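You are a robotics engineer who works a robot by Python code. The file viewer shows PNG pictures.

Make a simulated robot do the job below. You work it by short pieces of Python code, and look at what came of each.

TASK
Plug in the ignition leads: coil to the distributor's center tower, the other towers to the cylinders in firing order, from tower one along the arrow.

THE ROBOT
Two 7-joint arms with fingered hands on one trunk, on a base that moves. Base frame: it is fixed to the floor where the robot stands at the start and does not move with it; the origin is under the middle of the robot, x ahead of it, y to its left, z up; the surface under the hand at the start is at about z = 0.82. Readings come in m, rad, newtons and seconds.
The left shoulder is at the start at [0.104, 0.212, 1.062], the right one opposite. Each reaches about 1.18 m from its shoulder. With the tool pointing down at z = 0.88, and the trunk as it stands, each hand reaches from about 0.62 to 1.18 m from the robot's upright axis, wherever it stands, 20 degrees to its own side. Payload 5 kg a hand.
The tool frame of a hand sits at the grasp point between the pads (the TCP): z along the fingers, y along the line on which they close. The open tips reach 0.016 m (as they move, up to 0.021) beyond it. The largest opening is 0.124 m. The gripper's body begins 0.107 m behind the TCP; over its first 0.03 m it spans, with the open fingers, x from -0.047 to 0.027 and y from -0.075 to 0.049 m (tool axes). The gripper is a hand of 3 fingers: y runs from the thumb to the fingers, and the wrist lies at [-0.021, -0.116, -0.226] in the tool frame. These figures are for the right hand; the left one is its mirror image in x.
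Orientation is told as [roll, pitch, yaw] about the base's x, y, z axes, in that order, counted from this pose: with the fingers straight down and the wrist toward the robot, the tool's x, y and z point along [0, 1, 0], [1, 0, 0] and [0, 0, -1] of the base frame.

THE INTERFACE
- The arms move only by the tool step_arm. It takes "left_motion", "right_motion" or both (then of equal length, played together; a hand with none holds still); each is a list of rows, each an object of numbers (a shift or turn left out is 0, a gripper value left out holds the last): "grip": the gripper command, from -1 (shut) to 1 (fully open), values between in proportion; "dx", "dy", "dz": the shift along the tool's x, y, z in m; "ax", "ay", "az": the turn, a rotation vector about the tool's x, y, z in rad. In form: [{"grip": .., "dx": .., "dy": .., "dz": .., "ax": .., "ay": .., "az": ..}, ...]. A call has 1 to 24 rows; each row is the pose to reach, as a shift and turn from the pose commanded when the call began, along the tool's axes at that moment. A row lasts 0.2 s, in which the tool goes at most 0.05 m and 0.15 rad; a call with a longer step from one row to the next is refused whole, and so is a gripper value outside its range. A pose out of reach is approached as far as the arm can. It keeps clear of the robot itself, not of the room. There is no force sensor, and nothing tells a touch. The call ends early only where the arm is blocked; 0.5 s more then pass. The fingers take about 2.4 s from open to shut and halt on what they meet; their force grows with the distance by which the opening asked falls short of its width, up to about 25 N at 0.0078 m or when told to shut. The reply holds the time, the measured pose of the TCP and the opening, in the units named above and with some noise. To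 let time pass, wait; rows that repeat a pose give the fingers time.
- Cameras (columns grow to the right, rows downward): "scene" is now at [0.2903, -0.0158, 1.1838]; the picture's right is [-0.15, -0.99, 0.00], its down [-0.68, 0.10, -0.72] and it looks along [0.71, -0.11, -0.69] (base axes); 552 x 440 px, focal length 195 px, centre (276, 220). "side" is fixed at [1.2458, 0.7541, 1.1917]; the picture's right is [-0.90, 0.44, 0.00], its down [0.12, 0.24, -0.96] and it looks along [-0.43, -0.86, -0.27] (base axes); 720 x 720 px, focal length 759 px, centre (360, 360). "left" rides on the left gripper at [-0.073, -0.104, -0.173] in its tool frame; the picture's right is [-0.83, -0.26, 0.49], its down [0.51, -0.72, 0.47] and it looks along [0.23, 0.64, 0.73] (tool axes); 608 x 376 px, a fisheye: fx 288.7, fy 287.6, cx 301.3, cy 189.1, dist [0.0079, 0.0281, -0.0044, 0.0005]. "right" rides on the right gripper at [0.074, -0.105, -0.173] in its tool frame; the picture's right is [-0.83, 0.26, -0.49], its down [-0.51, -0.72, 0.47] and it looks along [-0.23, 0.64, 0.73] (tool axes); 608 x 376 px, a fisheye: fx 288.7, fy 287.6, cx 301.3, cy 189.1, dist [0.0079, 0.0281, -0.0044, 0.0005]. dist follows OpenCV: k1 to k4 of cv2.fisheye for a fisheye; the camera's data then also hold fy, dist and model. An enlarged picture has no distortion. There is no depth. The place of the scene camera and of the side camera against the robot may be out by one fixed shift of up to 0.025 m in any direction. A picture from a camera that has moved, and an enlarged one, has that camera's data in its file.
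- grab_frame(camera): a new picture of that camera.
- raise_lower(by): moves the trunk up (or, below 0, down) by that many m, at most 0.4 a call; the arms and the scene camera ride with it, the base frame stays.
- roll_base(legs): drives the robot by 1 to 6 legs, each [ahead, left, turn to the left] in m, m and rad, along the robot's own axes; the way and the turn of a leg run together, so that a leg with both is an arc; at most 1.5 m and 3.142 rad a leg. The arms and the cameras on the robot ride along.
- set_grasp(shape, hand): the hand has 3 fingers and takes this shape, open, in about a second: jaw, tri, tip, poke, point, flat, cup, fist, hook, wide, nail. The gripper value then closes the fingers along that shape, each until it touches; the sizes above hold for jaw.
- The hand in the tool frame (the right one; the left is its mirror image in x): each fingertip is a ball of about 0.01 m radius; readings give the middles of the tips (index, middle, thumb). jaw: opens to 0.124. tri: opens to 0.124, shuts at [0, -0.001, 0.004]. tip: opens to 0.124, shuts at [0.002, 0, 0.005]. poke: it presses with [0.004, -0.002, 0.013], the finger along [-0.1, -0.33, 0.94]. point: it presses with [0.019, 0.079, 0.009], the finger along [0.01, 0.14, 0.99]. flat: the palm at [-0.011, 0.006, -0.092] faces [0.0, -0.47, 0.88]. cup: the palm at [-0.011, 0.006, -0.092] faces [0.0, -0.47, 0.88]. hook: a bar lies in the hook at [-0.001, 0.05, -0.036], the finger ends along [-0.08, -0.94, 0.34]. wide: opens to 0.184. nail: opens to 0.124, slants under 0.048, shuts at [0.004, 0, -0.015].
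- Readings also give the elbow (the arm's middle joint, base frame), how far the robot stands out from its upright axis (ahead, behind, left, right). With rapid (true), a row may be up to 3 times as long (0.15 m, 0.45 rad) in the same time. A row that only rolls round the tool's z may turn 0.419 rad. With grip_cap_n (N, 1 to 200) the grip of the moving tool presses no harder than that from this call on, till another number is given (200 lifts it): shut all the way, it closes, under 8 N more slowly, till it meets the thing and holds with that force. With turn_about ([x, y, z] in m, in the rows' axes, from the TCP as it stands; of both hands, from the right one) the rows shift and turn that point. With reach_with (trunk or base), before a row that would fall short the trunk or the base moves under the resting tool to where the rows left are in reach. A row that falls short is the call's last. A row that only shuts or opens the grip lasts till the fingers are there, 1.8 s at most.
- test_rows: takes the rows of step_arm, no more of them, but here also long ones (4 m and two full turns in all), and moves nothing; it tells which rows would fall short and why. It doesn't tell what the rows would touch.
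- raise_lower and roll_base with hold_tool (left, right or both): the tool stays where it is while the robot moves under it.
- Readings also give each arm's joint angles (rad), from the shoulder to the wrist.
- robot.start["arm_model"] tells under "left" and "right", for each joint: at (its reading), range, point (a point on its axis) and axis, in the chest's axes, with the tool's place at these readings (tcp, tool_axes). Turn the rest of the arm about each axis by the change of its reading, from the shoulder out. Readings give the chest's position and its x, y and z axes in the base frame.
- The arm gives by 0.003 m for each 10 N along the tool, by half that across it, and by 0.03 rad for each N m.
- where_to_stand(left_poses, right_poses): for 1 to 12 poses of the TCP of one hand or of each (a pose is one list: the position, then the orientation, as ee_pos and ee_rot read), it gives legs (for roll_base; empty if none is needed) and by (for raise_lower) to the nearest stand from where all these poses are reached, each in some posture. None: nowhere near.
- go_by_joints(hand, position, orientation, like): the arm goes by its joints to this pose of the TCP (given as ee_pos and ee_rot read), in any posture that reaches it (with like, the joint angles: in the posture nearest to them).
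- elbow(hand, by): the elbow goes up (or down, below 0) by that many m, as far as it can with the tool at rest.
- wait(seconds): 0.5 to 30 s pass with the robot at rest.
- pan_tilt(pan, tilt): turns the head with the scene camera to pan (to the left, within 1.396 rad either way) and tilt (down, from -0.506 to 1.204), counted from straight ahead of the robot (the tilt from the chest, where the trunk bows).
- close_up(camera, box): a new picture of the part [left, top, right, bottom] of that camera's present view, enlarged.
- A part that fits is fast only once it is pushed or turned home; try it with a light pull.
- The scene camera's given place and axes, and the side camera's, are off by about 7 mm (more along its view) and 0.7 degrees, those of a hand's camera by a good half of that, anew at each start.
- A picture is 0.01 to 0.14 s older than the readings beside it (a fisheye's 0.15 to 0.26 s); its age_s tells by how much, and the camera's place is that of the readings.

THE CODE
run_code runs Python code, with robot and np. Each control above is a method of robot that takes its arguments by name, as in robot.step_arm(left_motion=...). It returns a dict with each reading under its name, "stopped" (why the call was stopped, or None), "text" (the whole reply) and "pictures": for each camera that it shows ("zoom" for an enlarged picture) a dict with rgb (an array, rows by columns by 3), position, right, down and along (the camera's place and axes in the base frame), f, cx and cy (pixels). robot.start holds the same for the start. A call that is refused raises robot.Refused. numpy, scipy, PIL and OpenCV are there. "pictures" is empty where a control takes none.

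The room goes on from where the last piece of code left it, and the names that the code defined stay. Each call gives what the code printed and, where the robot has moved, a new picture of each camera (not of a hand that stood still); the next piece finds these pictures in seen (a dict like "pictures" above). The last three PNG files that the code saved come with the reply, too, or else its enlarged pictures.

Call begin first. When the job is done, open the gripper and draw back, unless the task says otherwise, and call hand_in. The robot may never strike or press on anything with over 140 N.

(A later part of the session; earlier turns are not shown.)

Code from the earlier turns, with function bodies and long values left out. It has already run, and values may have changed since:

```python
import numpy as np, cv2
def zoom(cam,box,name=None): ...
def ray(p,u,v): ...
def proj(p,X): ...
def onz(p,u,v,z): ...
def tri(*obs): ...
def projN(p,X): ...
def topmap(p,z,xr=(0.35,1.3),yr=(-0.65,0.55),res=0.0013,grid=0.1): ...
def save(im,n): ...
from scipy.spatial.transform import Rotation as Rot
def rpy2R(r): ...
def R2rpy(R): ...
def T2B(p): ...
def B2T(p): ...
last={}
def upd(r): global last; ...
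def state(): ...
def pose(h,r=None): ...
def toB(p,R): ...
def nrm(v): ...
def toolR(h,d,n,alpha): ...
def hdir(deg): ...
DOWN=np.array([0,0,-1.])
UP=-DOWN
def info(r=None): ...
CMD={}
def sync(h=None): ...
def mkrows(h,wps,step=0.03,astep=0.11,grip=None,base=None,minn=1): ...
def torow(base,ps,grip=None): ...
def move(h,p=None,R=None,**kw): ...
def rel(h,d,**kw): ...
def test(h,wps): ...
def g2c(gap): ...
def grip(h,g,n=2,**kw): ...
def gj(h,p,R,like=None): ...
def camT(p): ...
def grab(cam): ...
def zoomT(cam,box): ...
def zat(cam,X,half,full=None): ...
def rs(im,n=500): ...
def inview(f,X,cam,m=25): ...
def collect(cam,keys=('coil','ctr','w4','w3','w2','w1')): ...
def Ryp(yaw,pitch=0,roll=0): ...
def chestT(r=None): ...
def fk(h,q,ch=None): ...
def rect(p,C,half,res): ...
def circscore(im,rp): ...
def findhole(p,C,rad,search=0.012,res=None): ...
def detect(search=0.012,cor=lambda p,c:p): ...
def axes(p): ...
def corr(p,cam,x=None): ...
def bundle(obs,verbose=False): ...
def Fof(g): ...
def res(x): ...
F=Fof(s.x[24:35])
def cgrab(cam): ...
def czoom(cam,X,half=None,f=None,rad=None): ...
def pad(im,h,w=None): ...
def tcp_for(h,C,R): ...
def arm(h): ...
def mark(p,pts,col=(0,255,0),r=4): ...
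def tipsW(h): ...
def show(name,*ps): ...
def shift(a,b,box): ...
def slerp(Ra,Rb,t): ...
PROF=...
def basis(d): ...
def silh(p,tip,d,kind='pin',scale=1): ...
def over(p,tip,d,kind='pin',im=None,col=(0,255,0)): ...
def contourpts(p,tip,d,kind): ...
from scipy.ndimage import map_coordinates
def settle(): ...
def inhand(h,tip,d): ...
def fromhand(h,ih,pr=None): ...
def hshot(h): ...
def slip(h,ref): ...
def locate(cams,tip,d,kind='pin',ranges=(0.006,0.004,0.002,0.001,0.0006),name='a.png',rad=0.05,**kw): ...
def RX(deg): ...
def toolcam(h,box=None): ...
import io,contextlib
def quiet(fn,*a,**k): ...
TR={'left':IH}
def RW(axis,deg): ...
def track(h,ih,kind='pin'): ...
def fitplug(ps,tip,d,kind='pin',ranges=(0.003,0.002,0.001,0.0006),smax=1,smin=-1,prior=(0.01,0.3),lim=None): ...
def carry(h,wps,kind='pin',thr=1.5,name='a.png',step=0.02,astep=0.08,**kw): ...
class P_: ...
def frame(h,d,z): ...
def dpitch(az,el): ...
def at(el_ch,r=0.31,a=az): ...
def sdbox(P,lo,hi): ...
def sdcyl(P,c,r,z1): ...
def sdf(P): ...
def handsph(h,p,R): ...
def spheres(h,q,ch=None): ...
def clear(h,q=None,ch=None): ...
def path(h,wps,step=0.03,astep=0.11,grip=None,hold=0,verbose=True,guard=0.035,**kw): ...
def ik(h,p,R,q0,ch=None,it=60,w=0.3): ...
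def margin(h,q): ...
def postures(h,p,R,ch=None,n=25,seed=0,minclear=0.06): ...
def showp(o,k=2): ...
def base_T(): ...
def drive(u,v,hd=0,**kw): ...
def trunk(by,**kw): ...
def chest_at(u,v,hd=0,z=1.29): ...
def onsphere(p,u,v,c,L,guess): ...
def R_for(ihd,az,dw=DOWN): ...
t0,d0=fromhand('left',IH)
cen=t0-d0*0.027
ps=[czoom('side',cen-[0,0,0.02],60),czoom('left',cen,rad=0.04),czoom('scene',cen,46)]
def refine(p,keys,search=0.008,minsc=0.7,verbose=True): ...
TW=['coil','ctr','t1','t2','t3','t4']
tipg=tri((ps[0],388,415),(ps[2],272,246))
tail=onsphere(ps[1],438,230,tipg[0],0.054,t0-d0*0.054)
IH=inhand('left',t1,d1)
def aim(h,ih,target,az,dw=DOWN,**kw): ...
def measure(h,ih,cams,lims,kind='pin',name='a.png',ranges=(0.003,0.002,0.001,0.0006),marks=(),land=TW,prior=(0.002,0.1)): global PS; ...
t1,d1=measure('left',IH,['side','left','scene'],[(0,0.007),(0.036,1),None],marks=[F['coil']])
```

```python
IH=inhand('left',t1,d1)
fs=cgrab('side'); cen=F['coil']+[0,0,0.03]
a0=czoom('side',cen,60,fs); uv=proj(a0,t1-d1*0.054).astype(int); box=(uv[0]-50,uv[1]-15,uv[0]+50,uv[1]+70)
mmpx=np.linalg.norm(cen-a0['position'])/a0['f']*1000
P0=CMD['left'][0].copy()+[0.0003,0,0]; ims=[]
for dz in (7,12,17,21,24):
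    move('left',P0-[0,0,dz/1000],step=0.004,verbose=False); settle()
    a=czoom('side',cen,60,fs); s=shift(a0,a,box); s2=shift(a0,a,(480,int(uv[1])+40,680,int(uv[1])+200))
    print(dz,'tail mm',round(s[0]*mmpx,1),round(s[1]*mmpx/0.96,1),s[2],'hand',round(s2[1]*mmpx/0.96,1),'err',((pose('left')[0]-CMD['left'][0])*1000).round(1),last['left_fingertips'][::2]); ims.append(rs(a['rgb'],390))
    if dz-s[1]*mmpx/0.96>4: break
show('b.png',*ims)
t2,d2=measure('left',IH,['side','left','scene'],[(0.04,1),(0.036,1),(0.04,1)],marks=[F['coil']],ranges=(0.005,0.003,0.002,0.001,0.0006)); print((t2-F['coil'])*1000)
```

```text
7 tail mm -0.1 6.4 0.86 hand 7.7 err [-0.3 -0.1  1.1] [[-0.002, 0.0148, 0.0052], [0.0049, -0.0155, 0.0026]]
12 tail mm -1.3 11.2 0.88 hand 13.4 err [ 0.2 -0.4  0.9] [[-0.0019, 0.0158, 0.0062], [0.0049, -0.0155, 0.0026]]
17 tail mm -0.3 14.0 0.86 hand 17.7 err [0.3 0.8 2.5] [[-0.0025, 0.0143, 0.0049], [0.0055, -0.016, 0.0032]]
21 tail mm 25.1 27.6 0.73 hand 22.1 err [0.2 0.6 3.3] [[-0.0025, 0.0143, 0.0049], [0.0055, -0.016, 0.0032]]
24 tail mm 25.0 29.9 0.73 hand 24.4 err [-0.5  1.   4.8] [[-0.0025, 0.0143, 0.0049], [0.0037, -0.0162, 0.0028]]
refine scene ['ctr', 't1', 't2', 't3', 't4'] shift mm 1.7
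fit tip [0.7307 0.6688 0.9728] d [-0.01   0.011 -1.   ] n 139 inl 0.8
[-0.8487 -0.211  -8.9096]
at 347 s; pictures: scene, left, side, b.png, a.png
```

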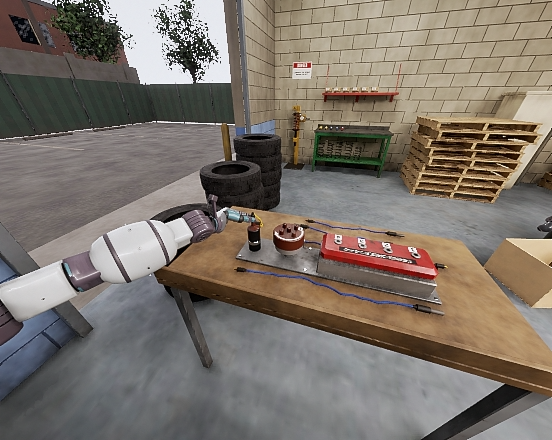

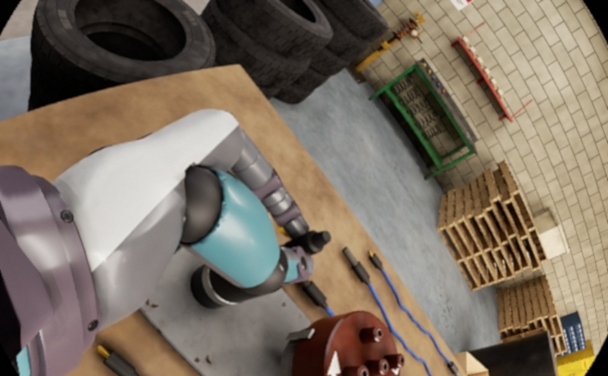

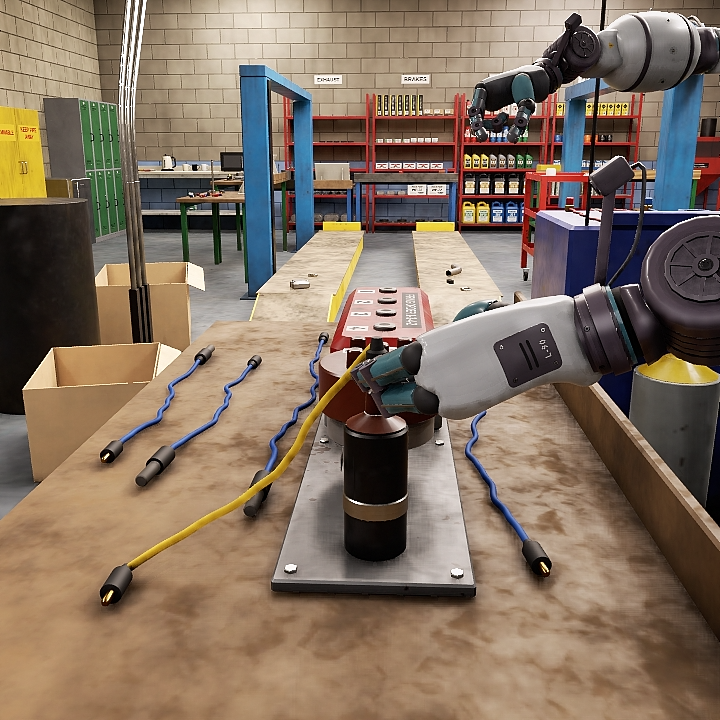

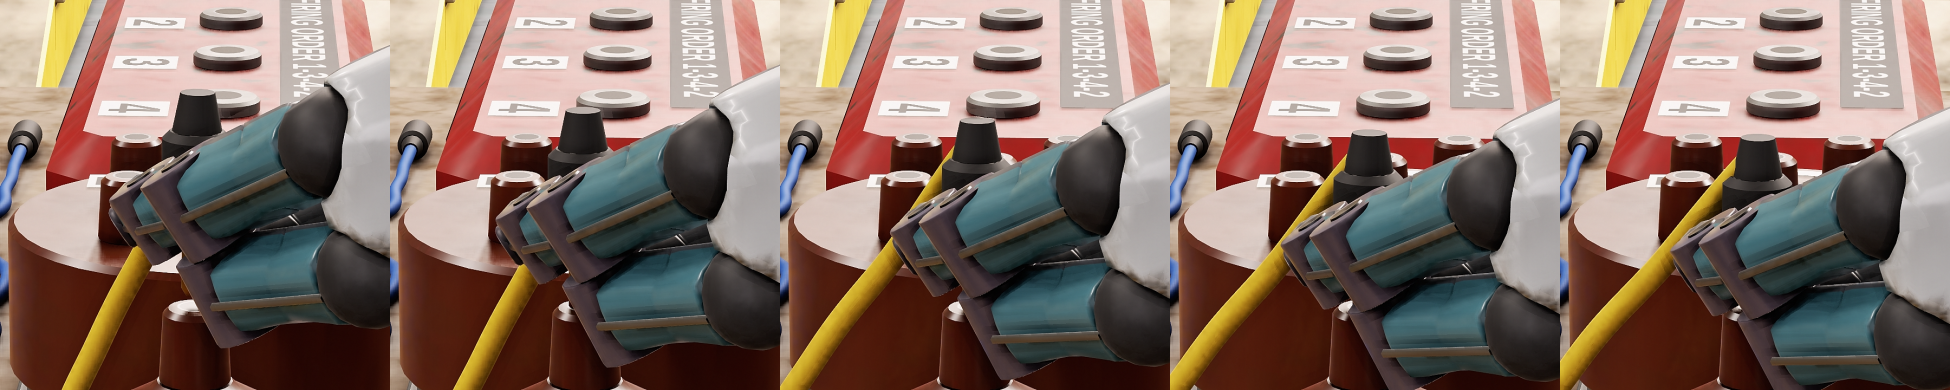

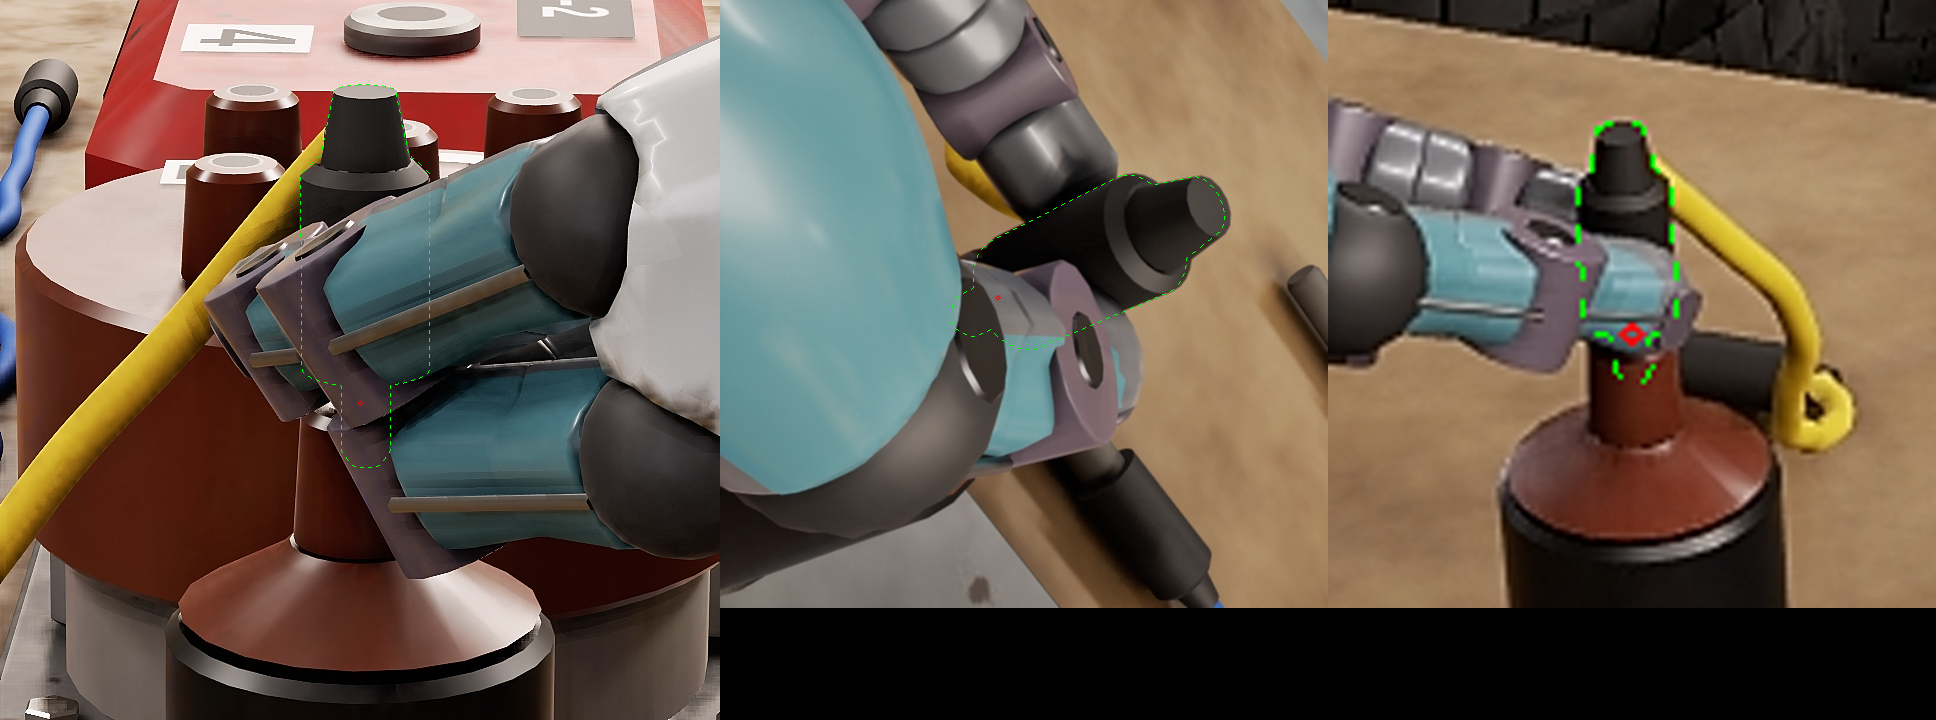

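```python
def depth(key,guess,kind='pin',cams=('side',),name=None,lims=None):
    L=PROF[kind][-1][0]; cen=F[key]+[0,0,L*0.4]; ps=[czoom(c,cen,rad=0.045 if kind=='pin' else 0.06) for c in cams]
    ps=[refine(p,TW if kind=='pin' else ['w1','w2','w3','w4'],verbose=False) if p['cam']=='scene' else p for p in ps]
    best=None
    for g in np.arange(guess-0.005,guess+0.0051,0.0003):
        t=F[key]-[0,0,g]; sc=0
        for p in ps:
            im=cv2.GaussianBlur(np.sqrt(p['rgb'].astype(np.float32)+4),(0,0),1.5)
            pts=[(proj(p,t-DOWN*s+n*r)-0.5,gd) for s,r,n,gd in contourpts(p,t,DOWN,kind) if s>L-0.0135]
            if not pts: continue
            uv=np.array([a for a,b in pts]); gd=np.array([b for a,b in pts]); w=np.abs(gd[:,1])+0.2
            f=lambda xy: np.stack([map_coordinates(im[...,c],[xy[:,1],xy[:,0]],order=1,mode='nearest') for c in range(3)],1)
            sc+=(np.minimum(np.linalg.norm(f(uv+2*gd)-f(uv-2*gd),axis=1),4)*w).sum()/w.sum()
        if best is None or sc>best[0]: best=(sc,g)
    t,d=quiet(fitplug,ps,F[key]-[0,0,best[1]],DOWN,kind,ranges=(0.001,0.0006),smin=L-0.0135,prior=(0.0005,0.02))
    ims=[over(p,t,d,kind) for p in ps]
    if name: show(name,*ims)
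    return F[key][2]-t[2],ims[0]
dep=0.009; ims=[]
for i in range(4):
    rel('left',[0,0,-0.0025],verbose=False); settle()
    dep,im=depth('coil',dep+0.001); ims.append(rs(im,480))
    print('depth',round(dep*1000,1),'err',((pose('left')[0]-CMD['left'][0])*1000).round(1),last['left_finger_gap'],last['left_fingertips'][::2])
    if dep>0.0133: break
show('b.png',*ims); show('a.png',hshot('left'),czoom('scene',F['coil'],46))
```

```text
depth 10.7 err [0.9 0.9 6.1] 0.0098 [[-0.0025, 0.0143, 0.0049], [0.0037, -0.0162, 0.0028]]
depth 9.7 err [-0.7 -0.   7.9] 0.0085 [[-0.0039, 0.0144, 0.0053], [0.0035, -0.015, 0.0025]]
depth 13.9 err [-1.   2.   8.2] 0.0085 [[-0.0039, 0.0144, 0.0053], [0.0035, -0.015, 0.0025]]
at 350 s; pictures: scene, left, side, b.png, a.png
```

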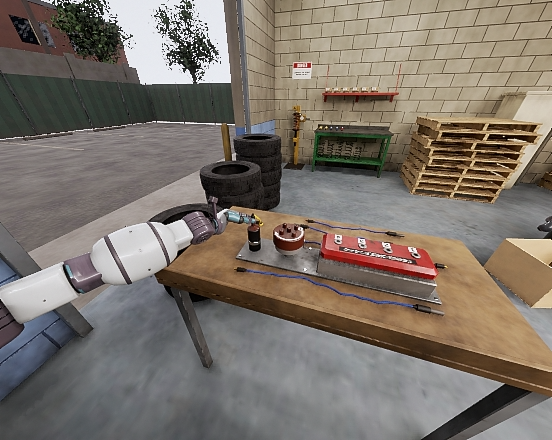

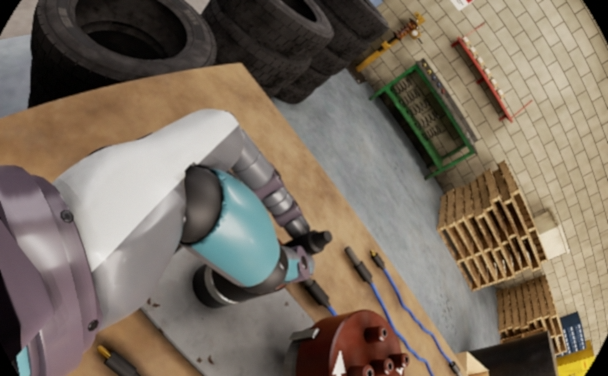

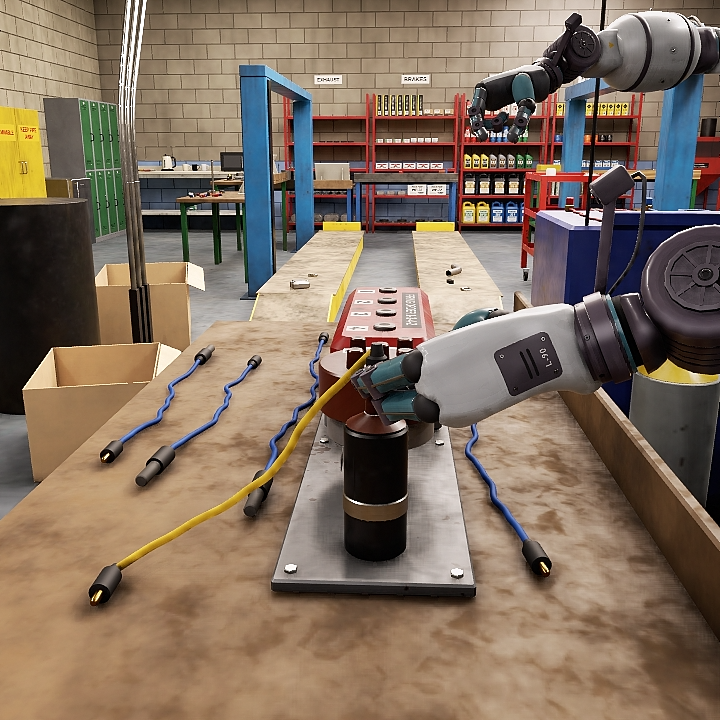

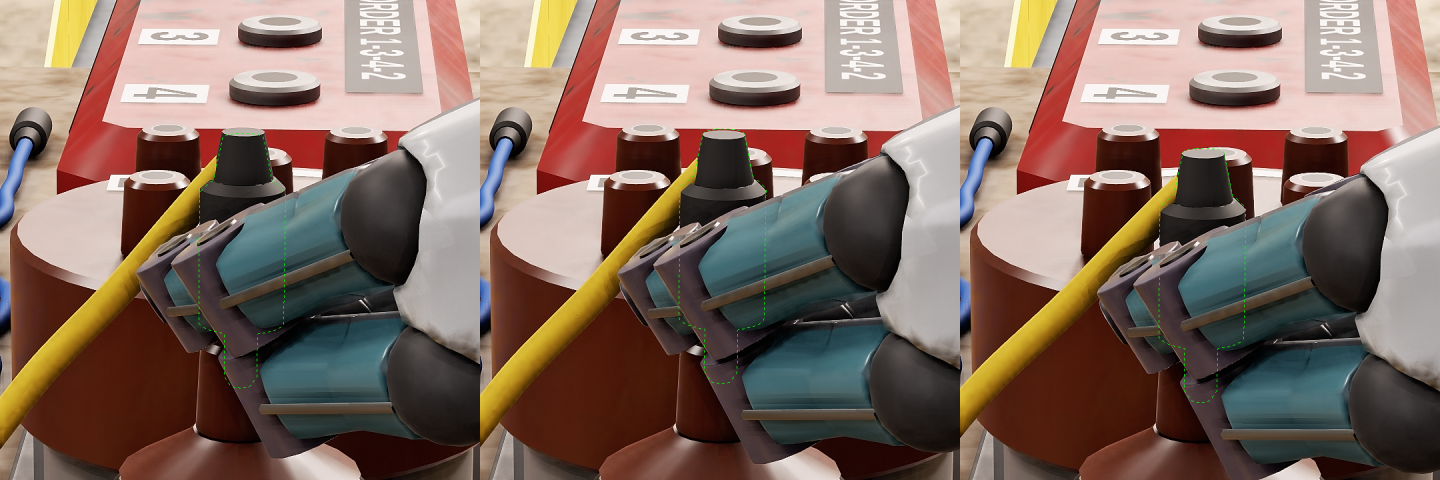

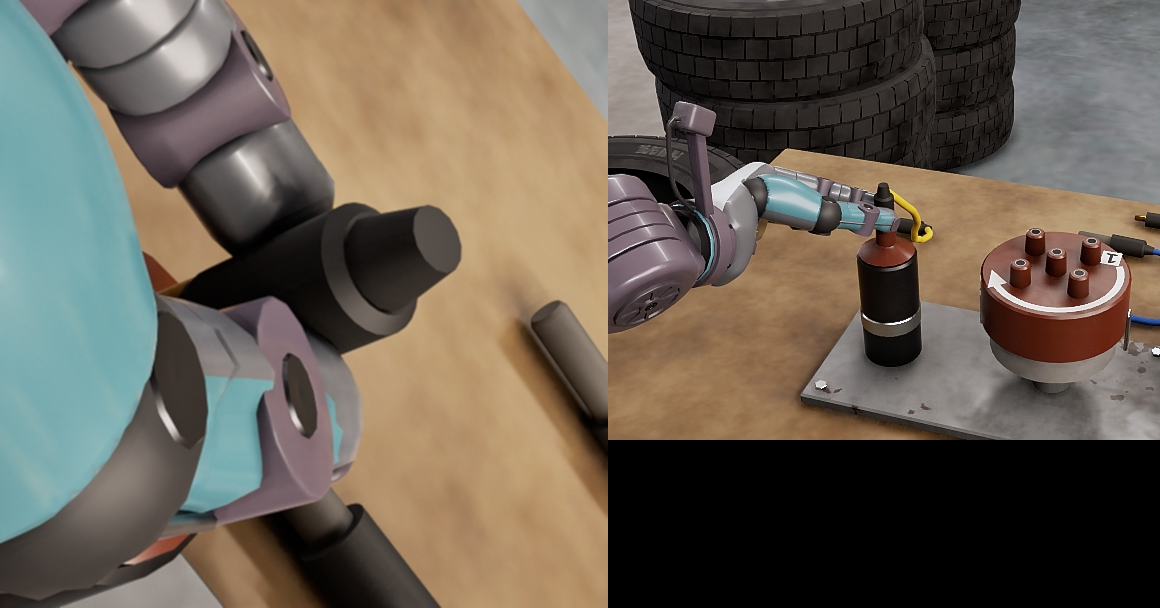

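```python
for dz in (0.007,0.004):
    rel('left',[0,0,dz],step=0.004,verbose=False); settle(); dep,im=depth('coil',0.0135)
    print('depth',round(dep*1000,1),'err',((pose('left')[0]-CMD['left'][0])*1000).round(1),last['left_fingertips'][::2])
rel('left',[0,0,-0.002],verbose=False)
grip('left',g2c(0.045),grip_cap_n=200)
z=CMD['left'][1][:,2]; zz=nrm([z[0],z[1],0])
rel('left',-zz*0.05+[0,0,0.015],step=0.015); rel('left',-zz*0.03+[0,0,0.08]); settle()
dep,im=depth('coil',0.0135,name='a.png',cams=('side','left')); print(dep)
```

```text
depth 13.8 err [-1.1  0.7  1.2] [[-0.003, 0.0148, 0.0056], [0.0048, -0.0148, 0.0029]]
depth 13.6 err [-1.   0.7 -0.6] [[-0.0035, 0.0151, 0.006], [0.0065, -0.0137, 0.0028]]
gap 0.0446 tips [[-0.0012, 0.0324, 0.0051], [0.0114, -0.0049, -0.0566], [0.0003, -0.0334, 0.0043]] None
left at [0.6958 0.7129 1.0109] err mm [ 0.1  0.7 -0.6] gap 0.0453 q [1.09, 1.17, -0.85, 1.74, 0.66, -0.45, 2.23] {'arm': (0.145, 'fore', 'lip'), 'hand': (0.08, 'hand', 'coil')}
left at [0.6769 0.7356 1.092 ] err mm [0.4 0.4 0.5] gap 0.0453 q [1.19, 1.28, -0.86, 1.81, 0.84, -0.49, 2.16] {'arm': (0.221, 'fore', 'lip'), 'hand': (0.149, 'hand', 'coil')}
0.013670121498106536
at 357 s; pictures: scene, left, side, a.png
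```

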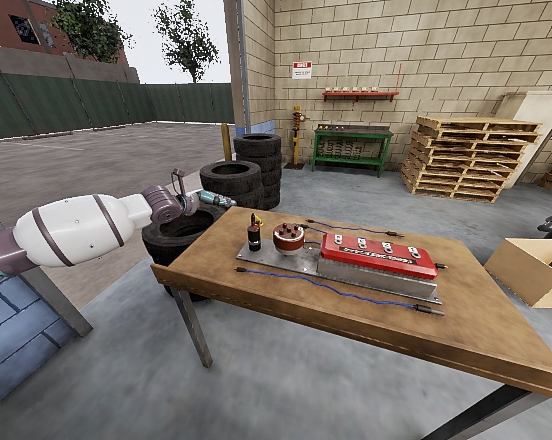

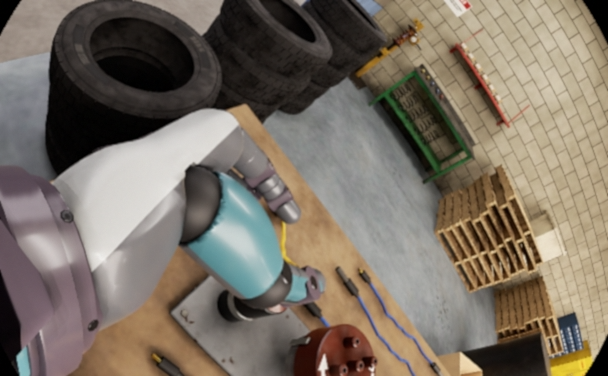

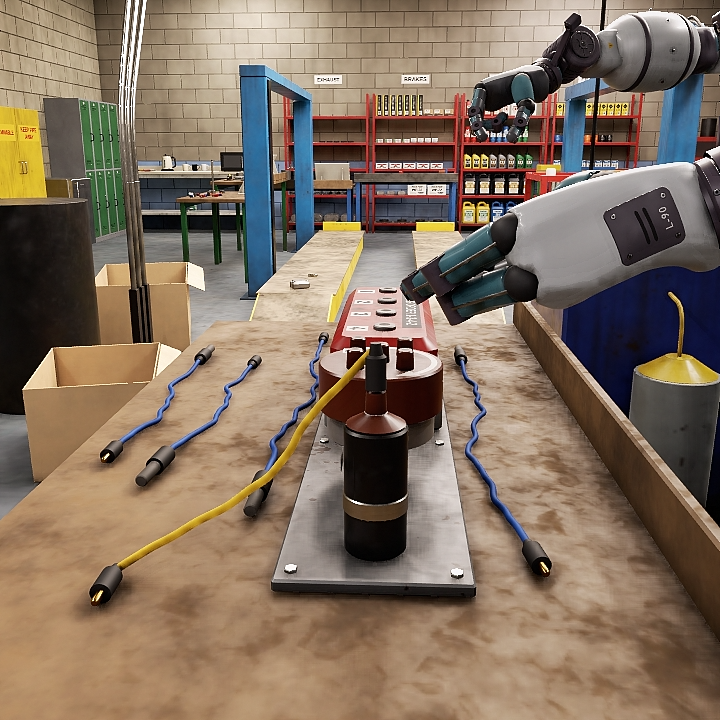

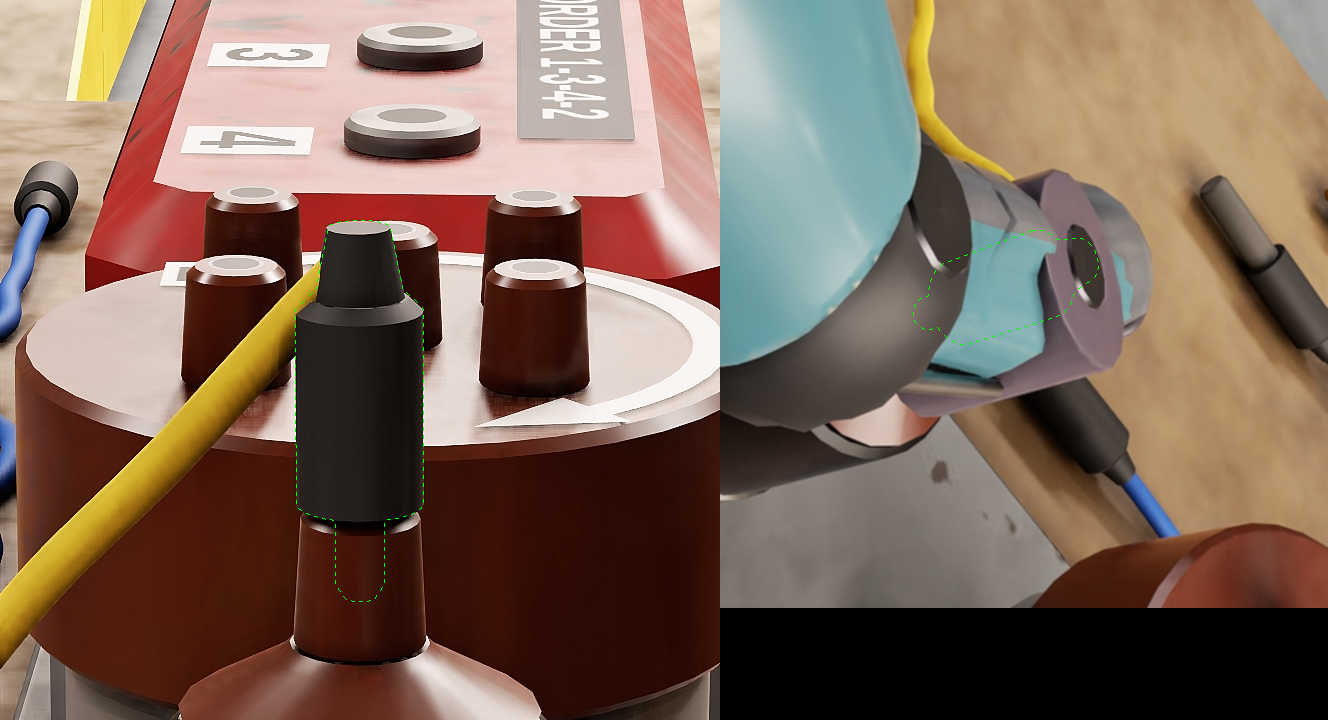

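```python
move('left',[0.80,0.88,1.12],Ryp(-30,-20)); settle()
fs=cgrab('side'); t=onz(fs,93,602,0.829); e=onz(fs,119,567,0.836); print(t,e)
tp,d=locate(['side','left'],t,t-e,name='b.png',rad=0.06)
```

```text
left at [0.8011 0.8794 1.1221] err mm [ 1.1 -0.6  2.1] gap 0.045 q [1.7, 0.88, -0.89, 0.82, 1.8, -1.02, -0.83] {'arm': (0.277, 'fore', 'lip'), 'hand': (0.263, 'hand', 'coil')}
[0.9537 0.7622 0.829 ] [0.9472 0.7207 0.836 ]
fit tip [0.9514 0.7656 0.8298] d [-0.028  1.    -0.001] n 269 inl 0.88
at 362 s; pictures: scene, left, side, b.png
```

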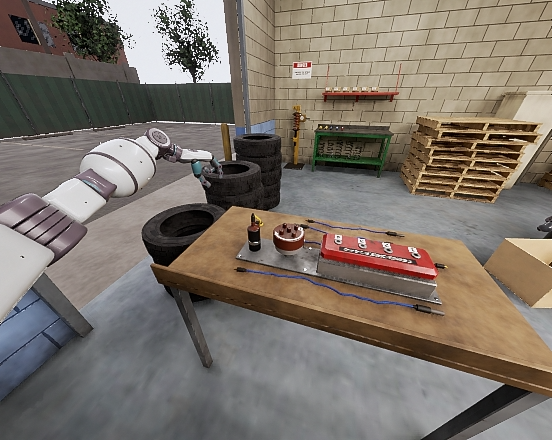

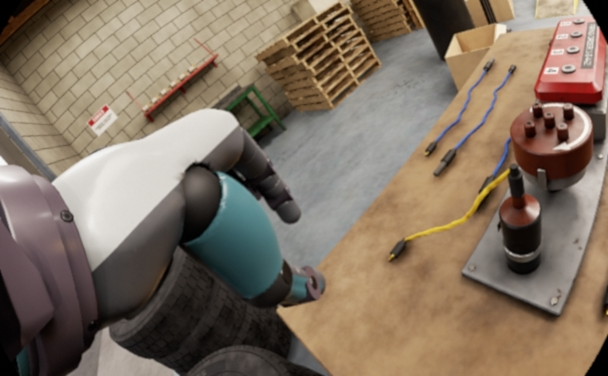

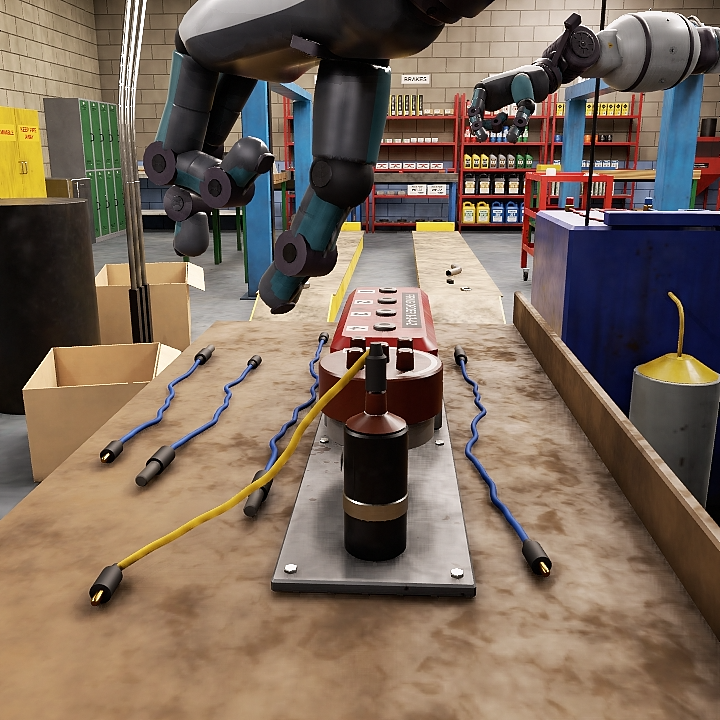

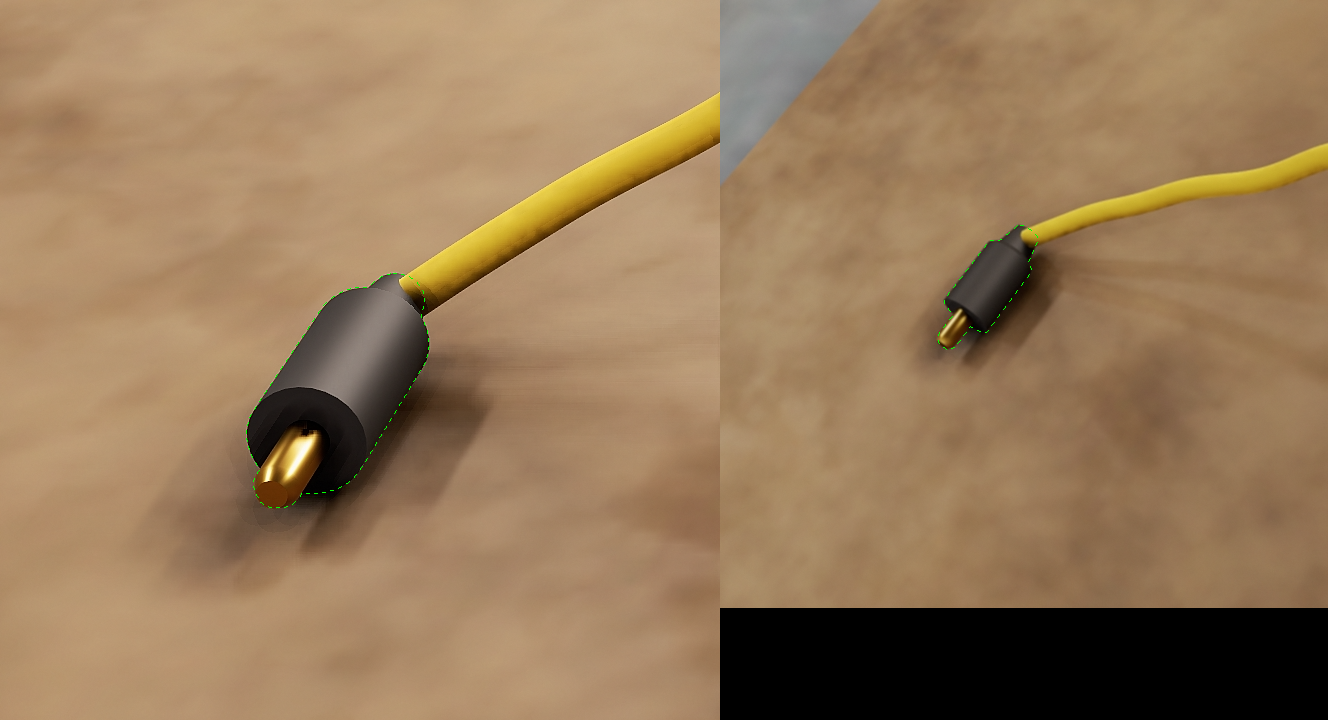

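```python
PLUGGED={'coil':1.024}
def sdf(P):
    o={'table':sdbox(P,[0.45,-0.35,0.72],[1.10,0.96,0.821]),'lip':sdbox(P,[0.45,-0.35,0.75],[0.485,0.96,0.905]),
            'cover':sdbox(P,[0.66,-0.04,0.8],[0.81,0.385,0.953]),'dist':sdcyl(P,F['ctr'],0.075,0.975),'coil':sdcyl(P,F['coil'],0.03,0.965)}
    for k,z in PLUGGED.items(): o['p_'+k]=sdcyl(P,F[k],0.012,z)
    return o
tY,dYy=tp,nrm([d[0],d[1],0]); CY=tY-dYy*0.029; CY[2]=0.830
for st in [(0.05,0.45,0,1.29),(0.05,0.6,0,1.29),(0.08,0.6,0,1.22),(0.05,0.7,0,1.29)]:
    for al,yw in [(20,0),(30,-10),(30,-20)]:
        R=RW(UP,yw)@toolR('left',dYy,DOWN,al); o=postures('left',CY,R,chest_at(*st),10,minclear=0.0); o.sort(key=lambda x:-min(x[0]/5,x[2]['arm'][0])); print(st,al,yw); showp(o,1)
```

```text
(0.05, 0.45, 0, 1.29) 20 0
  m 0.41 [ 2.    0.58 -2.16  1.34 -2.28  0.91 -2.  ] elb [0.53 0.9  1.27] {'arm': (0.029, 'fore', 'p_coil'), 'hand': (0.036, 'hand', 'table')}
(0.05, 0.45, 0, 1.29) 30 -10
  m 0.00 [ 2.18  0.4  -2.57  1.38 -2.28  0.75 -1.87] elb [0.55 0.83 1.34] {'arm': (0.019, 'fore', 'p_coil'), 'hand': (0.024, 'hand', 'p_coil')}
(0.05, 0.45, 0, 1.29) 30 -20
  m 0.98 [ 1.55  0.7  -1.44  1.41  0.49 -1.02  0.52] elb [0.47 0.94 1.13] {'arm': (0.004, 'fore', 'p_coil'), 'hand': (0.013, 'hand', 'p_coil')}
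(0.05, 0.6, 0, 1.29) 20 0
  m 0.25 [ 2.08  0.29 -2.32  1.29 -2.13  0.94 -1.81] elb [0.57 0.92 1.31] {'arm': (0.04, 'fore', 'p_coil'), 'hand': (0.036, 'hand', 'table')}
(0.05, 0.6, 0, 1.29) 30 -10
  m 0.00 [ 2.17  0.15 -2.57  1.32 -2.13  0.84 -1.81] elb [0.58 0.86 1.35] {'arm': (0.021, 'fore', 'p_coil'), 'hand': (0.024, 'hand', 'p_coil')}
(0.05, 0.6, 0, 1.29) 30 -20
  m 0.80 [ 1.5   0.47 -1.34  1.38  0.38 -1.2   0.56] elb [0.5  1.   1.09] {'arm': (0.009, 'fore', 'p_coil'), 'hand': (0.013, 'hand', 'p_coil')}
(0.08, 0.6, 0, 1.22) 20 0
  m 0.22 [ 2.34  0.35 -2.35  1.53 -2.11  1.01 -1.75] elb [0.6  0.95 1.3 ] {'arm': (0.043, 'fore', 'p_coil'), 'hand': (0.036, 'hand', 'table')}
(0.08, 0.6, 0, 1.22) 30 -10
  m 0.44 [ 2.06  0.48 -1.93  1.55 -2.43  1.28 -2.11] elb [0.59 1.   1.19] {'arm': (0.018, 'fore', 'p_coil'), 'hand': (0.023, 'hand', 'p_coil')}
(0.08, 0.6, 0, 1.22) 30 -20
  m 0.11 [ 1.59  0.54 -1.24  1.6  -2.75  1.38 -2.62] elb [0.54 1.03 1.02] {'arm': (0.012, 'fore', 'p_coil'), 'hand': (0.013, 'hand', 'p_coil')}
(0.05, 0.7, 0, 1.29) 20 0
  m 0.38 [ 1.72  0.27 -1.67  1.19 -2.49  1.28 -2.07] elb [0.56 1.01 1.16] {'arm': (0.031, 'fore', 'p_coil'), 'hand': (0.036, 'hand', 'table')}
(0.05, 0.7, 0, 1.29) 30 -10
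  m 0.51 [ 1.91  0.2  -2.05  1.21 -2.35  1.16 -2.06] elb [0.58 0.97 1.24] {'arm': (0.018, 'fore', 'p_coil'), 'hand': (0.023, 'hand', 'p_coil')}
(0.05, 0.7, 0, 1.29) 30 -20
  m 0.06 [ 1.51  0.3  -1.35  1.28 -2.8   1.27 -2.55] elb [0.53 1.02 1.08] {'arm': (0.012, 'fore', 'p_coil'), 'hand': (0.013, 'hand', 'p_coil')}
at 362 s; pictures: none, as the robot has not moved
```

```python
move('left',[0.60,0.80,1.22],Ryp(-10,-10))
drive(0.05,0.58); trunk(-0.04)
CY=tY-dYy*0.031; CY[2]=0.830
RgY=toolR('left',dYy,DOWN,18)@RX(-2); PY=tcp_for('left',CY,RgY)
print(test('left',[(PY+[0,0.03,0.25],RgY),(PY,RgY)]))
move('left',PY+[0,0.03,0.22],RgY,grip=g2c(0.034))
upd(robot.elbow(hand='left',by=0.08)); arm('left')
move('left',PY+[0,0.0,0.07],RgY); settle()
robot.pan_tilt(pan=0.0,tilt=0.6)
```

```text
left at [0.5998 0.8018 1.2223] err mm [-0.2  1.8  2.3] gap 0.045 q [1.72, 1.3, -0.97, 1.75, 1.37, -1.13, 0.25] {'arm': (0.402, 'fore', 'lip'), 'hand': (0.272, 'hand', 'p_coil')}
base (array([0.0504, 0.5775]), 0.008000000000000007) None
chest [0.1051 0.5776 1.2492] None
every row is in reach
left fingertips at the last pose, as now bent (base frame): [[1.219, 0.156, 0.829], [1.182, 0.169, 0.89], [1.162, 0.188, 0.828]]
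left at [0.9544 0.7642 1.0536] err mm [ 1.3 -0.3 -0.8] gap 0.0331 q [1.68, 0.49, -0.93, 1.52, 0.5, -1.67, 0.56] {'arm': (0.132, 'upper', 'lip'), 'hand': (0.174, 'cam', 'p_coil')}
left elbow [0.532 1.028 1.177] wrist [0.83  0.713 1.269] q [1.864, 0.581, -1.239, 1.527, 0.7, -1.553, 0.733]
left at [0.9504 0.7345 0.9019] err mm [-2.7 -0.  -2.5] gap 0.0331 q [1.71, 0.54, -1.31, 1.49, 0.56, -1.43, 0.84] {'arm': (0.056, 'fore', 'p_coil'), 'hand': (0.07, 'hand', 'p_coil')}
at 377 s; pictures: scene, right, left, side
```

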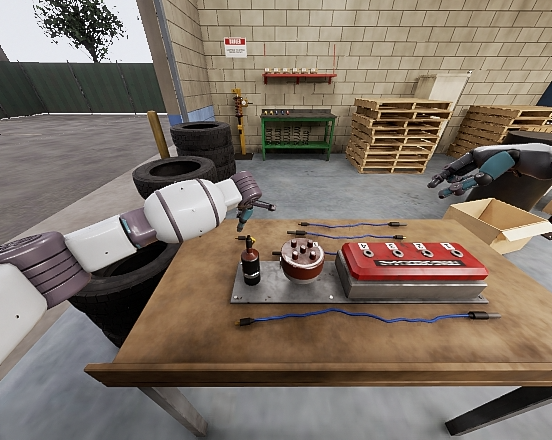

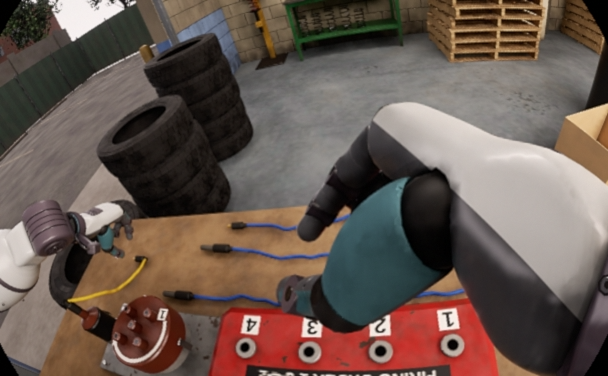

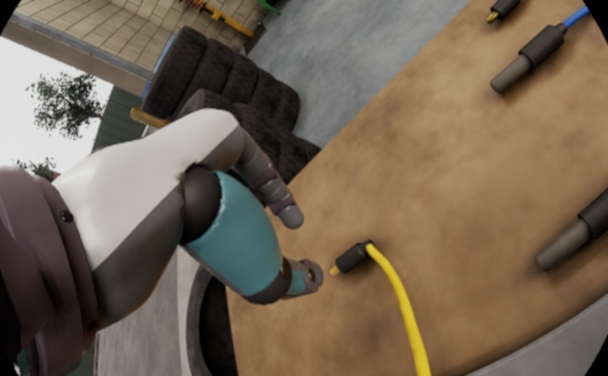

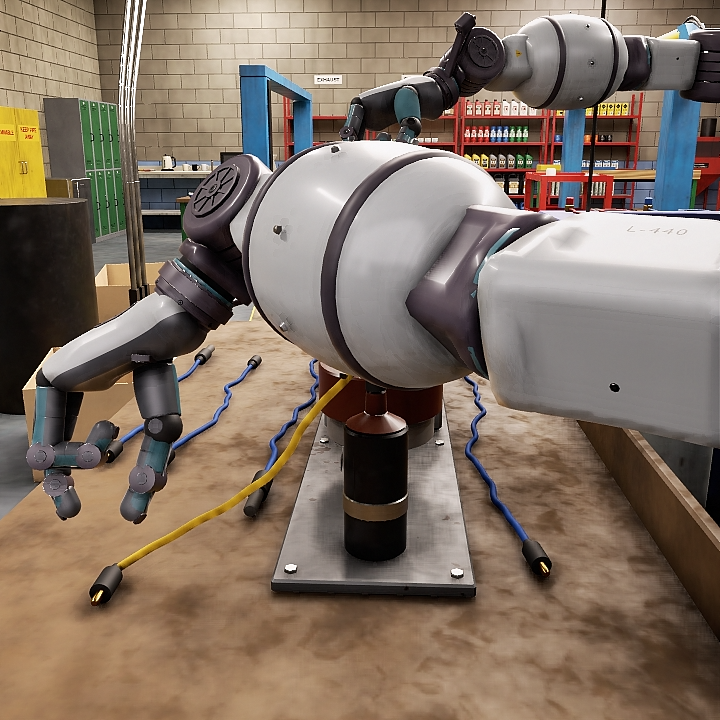

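```python
upd(robot.elbow(hand='left',by=0.1)); arm('left'); print(clear('left'))
move('left',PY+[0,0,0.02],RgY,step=0.015,guard=0.015); settle()
t_,d_=locate(['side','left'],tY,dYy,ranges=(0.003,0.002,0.001,0.0006),name=None,rad=0.04)
a=czoom('side',CY+[0,0,0.01],60);b=czoom('left',CY,50);T=tipsW('left');print(T,CY)
show('a.png',mark(a,T+[CY]),over(b,tY,dYy,im=mark(b,T+[CY])))
```

```text
left elbow [0.544 1.013 1.196] wrist [0.829 0.683 1.121] q [1.95, 0.55, -1.682, 1.487, 0.749, -1.288, 1.028]
{'arm': (0.075, 'fore', 'p_coil'), 'hand': (0.072, 'hand', 'p_coil')}
left at [0.9529 0.7361 0.8535] err mm [-0.2  1.6 -0.9] gap 0.0331 q [1.9, 0.53, -1.7, 1.45, 0.7, -1.24, 1.06] {'arm': (0.041, 'fore', 'p_coil'), 'hand': (0.041, 'hand', 'p_coil')}
fit tip [0.9512 0.7662 0.8301] d [-0.022  1.    -0.002] n 216 inl 0.96
[array([0.9787, 0.7362, 0.8479]), array([0.9475, 0.7303, 0.9117]), array([0.926 , 0.7365, 0.8493])] [0.9523 0.7346 0.83  ]
at 381 s; pictures: scene, left, side, a.png
```

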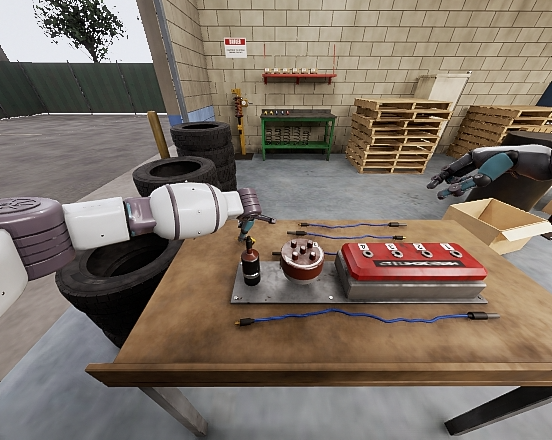

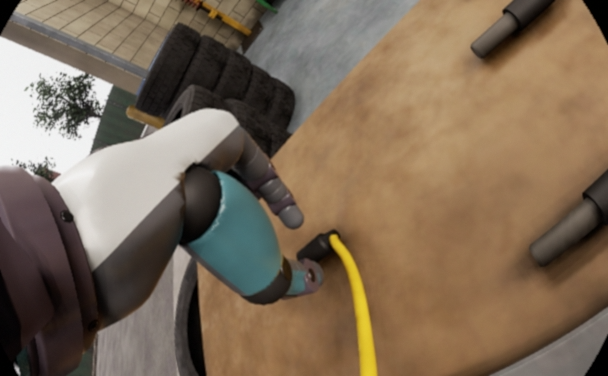

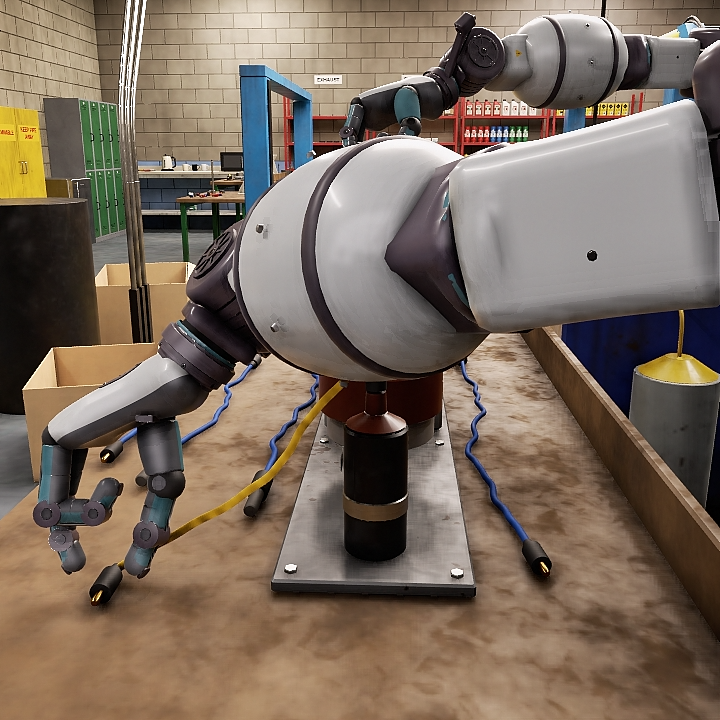

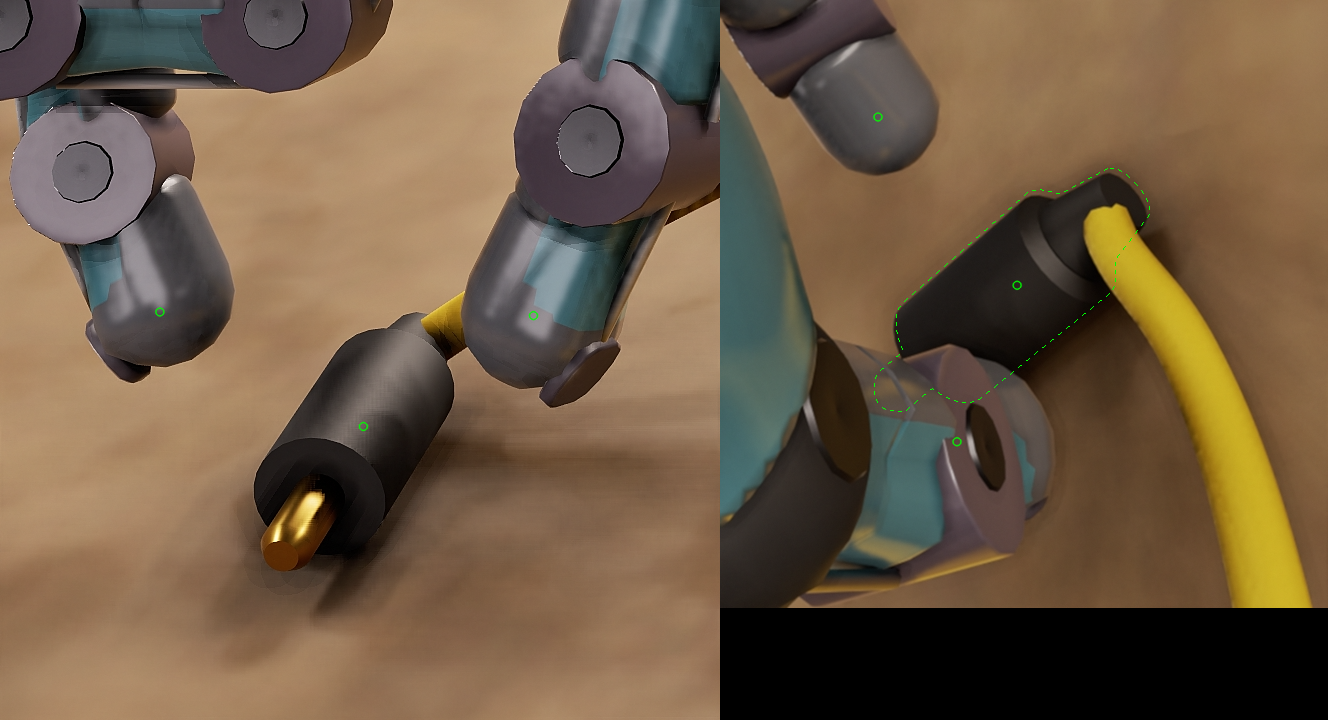

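```python
def fitmulti(ps,tip,d,kind='pin',angs=(0,12,-12),lims=None,piv=0.028):
    # several starts, pivoting about the pinch
    best=None; a,b=basis(nrm(d)); c=tip-nrm(d)*piv
    for a1 in angs:
        for a2 in angs:
            if a1 and a2: continue
            dd=nrm(RW(a,a1)@RW(b,a2)@d); buf=io.StringIO()
            with contextlib.redirect_stdout(buf): t,e=fitplug(ps,c+dd*piv,dd,kind,ranges=(0.003,0.002,0.001,0.0006),lim=lims)
            s=buf.getvalue().split(); sc=int(s[-3])*float(s[-1])
            if best is None or sc>best[0]: best=(sc,t,e)
    print('multi',round(best[0]),best[1],best[2].round(3)); return best[1],best[2]
move('left',PY+[0,0,0.0005],RgY,step=0.008,guard=0.01); settle()
grip('left',g2c(0.023),grip_cap_n=12); grip('left',-1); settle()
rel('left',[0,0,0.02],step=0.008); settle(); print(last['left_fingertips'],last['left_finger_gap'])
ps=[czoom(c,CY+[0,0,0.02],rad=0.04) for c in('side','left')]
t1,d1=fitmulti(ps,tY+[0,0,0.019],dYy); IH=inhand('left',t1,d1);print(IH, IH[0]-IH[1]*0.031); TR['left']=IH
show('a.png',*[over(p,t1,d1) for p in ps])
```

```text
left at [0.9511 0.7352 0.8366] err mm [-2.1  0.7  1.7] gap 0.0334 q [1.88, 0.52, -1.72, 1.43, 0.7, -1.22, 1.07] {'arm': (0.032, 'fore', 'p_coil'), 'hand': (0.034, 'hand', 'p_coil')}
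gap 0.0223 tips [[-0.0027, 0.0158, 0.0039], [0.0123, -0.004, -0.0679], [0.0008, -0.0177, 0.0027]] None
gap 0.0196 tips [[-0.0027, 0.0158, 0.0039], [0.0118, -0.0034, -0.0695], [0.0011, -0.0158, 0.0018]] None
left at [0.953  0.736  0.8536] err mm [-0.1  1.5 -1.3] gap 0.0176 q [1.9, 0.53, -1.71, 1.45, 0.7, -1.24, 1.06] {'arm': (0.04, 'fore', 'p_coil'), 'hand': (0.039, 'hand', 'p_coil')}
[[-0.0034, 0.016, 0.0055], [0.011, -0.0037, -0.0699], [0.0012, -0.017, 0.0031]] 0.0177
multi 134 [0.9513 0.7656 0.8506] [0.024 0.986 0.163]
(array([ 0.0283, -0.0015,  0.0137]), array([0.9875, 0.0466, 0.1507])) [-0.0023 -0.0029  0.009 ]
at 390 s; pictures: scene, left, side, a.png
```

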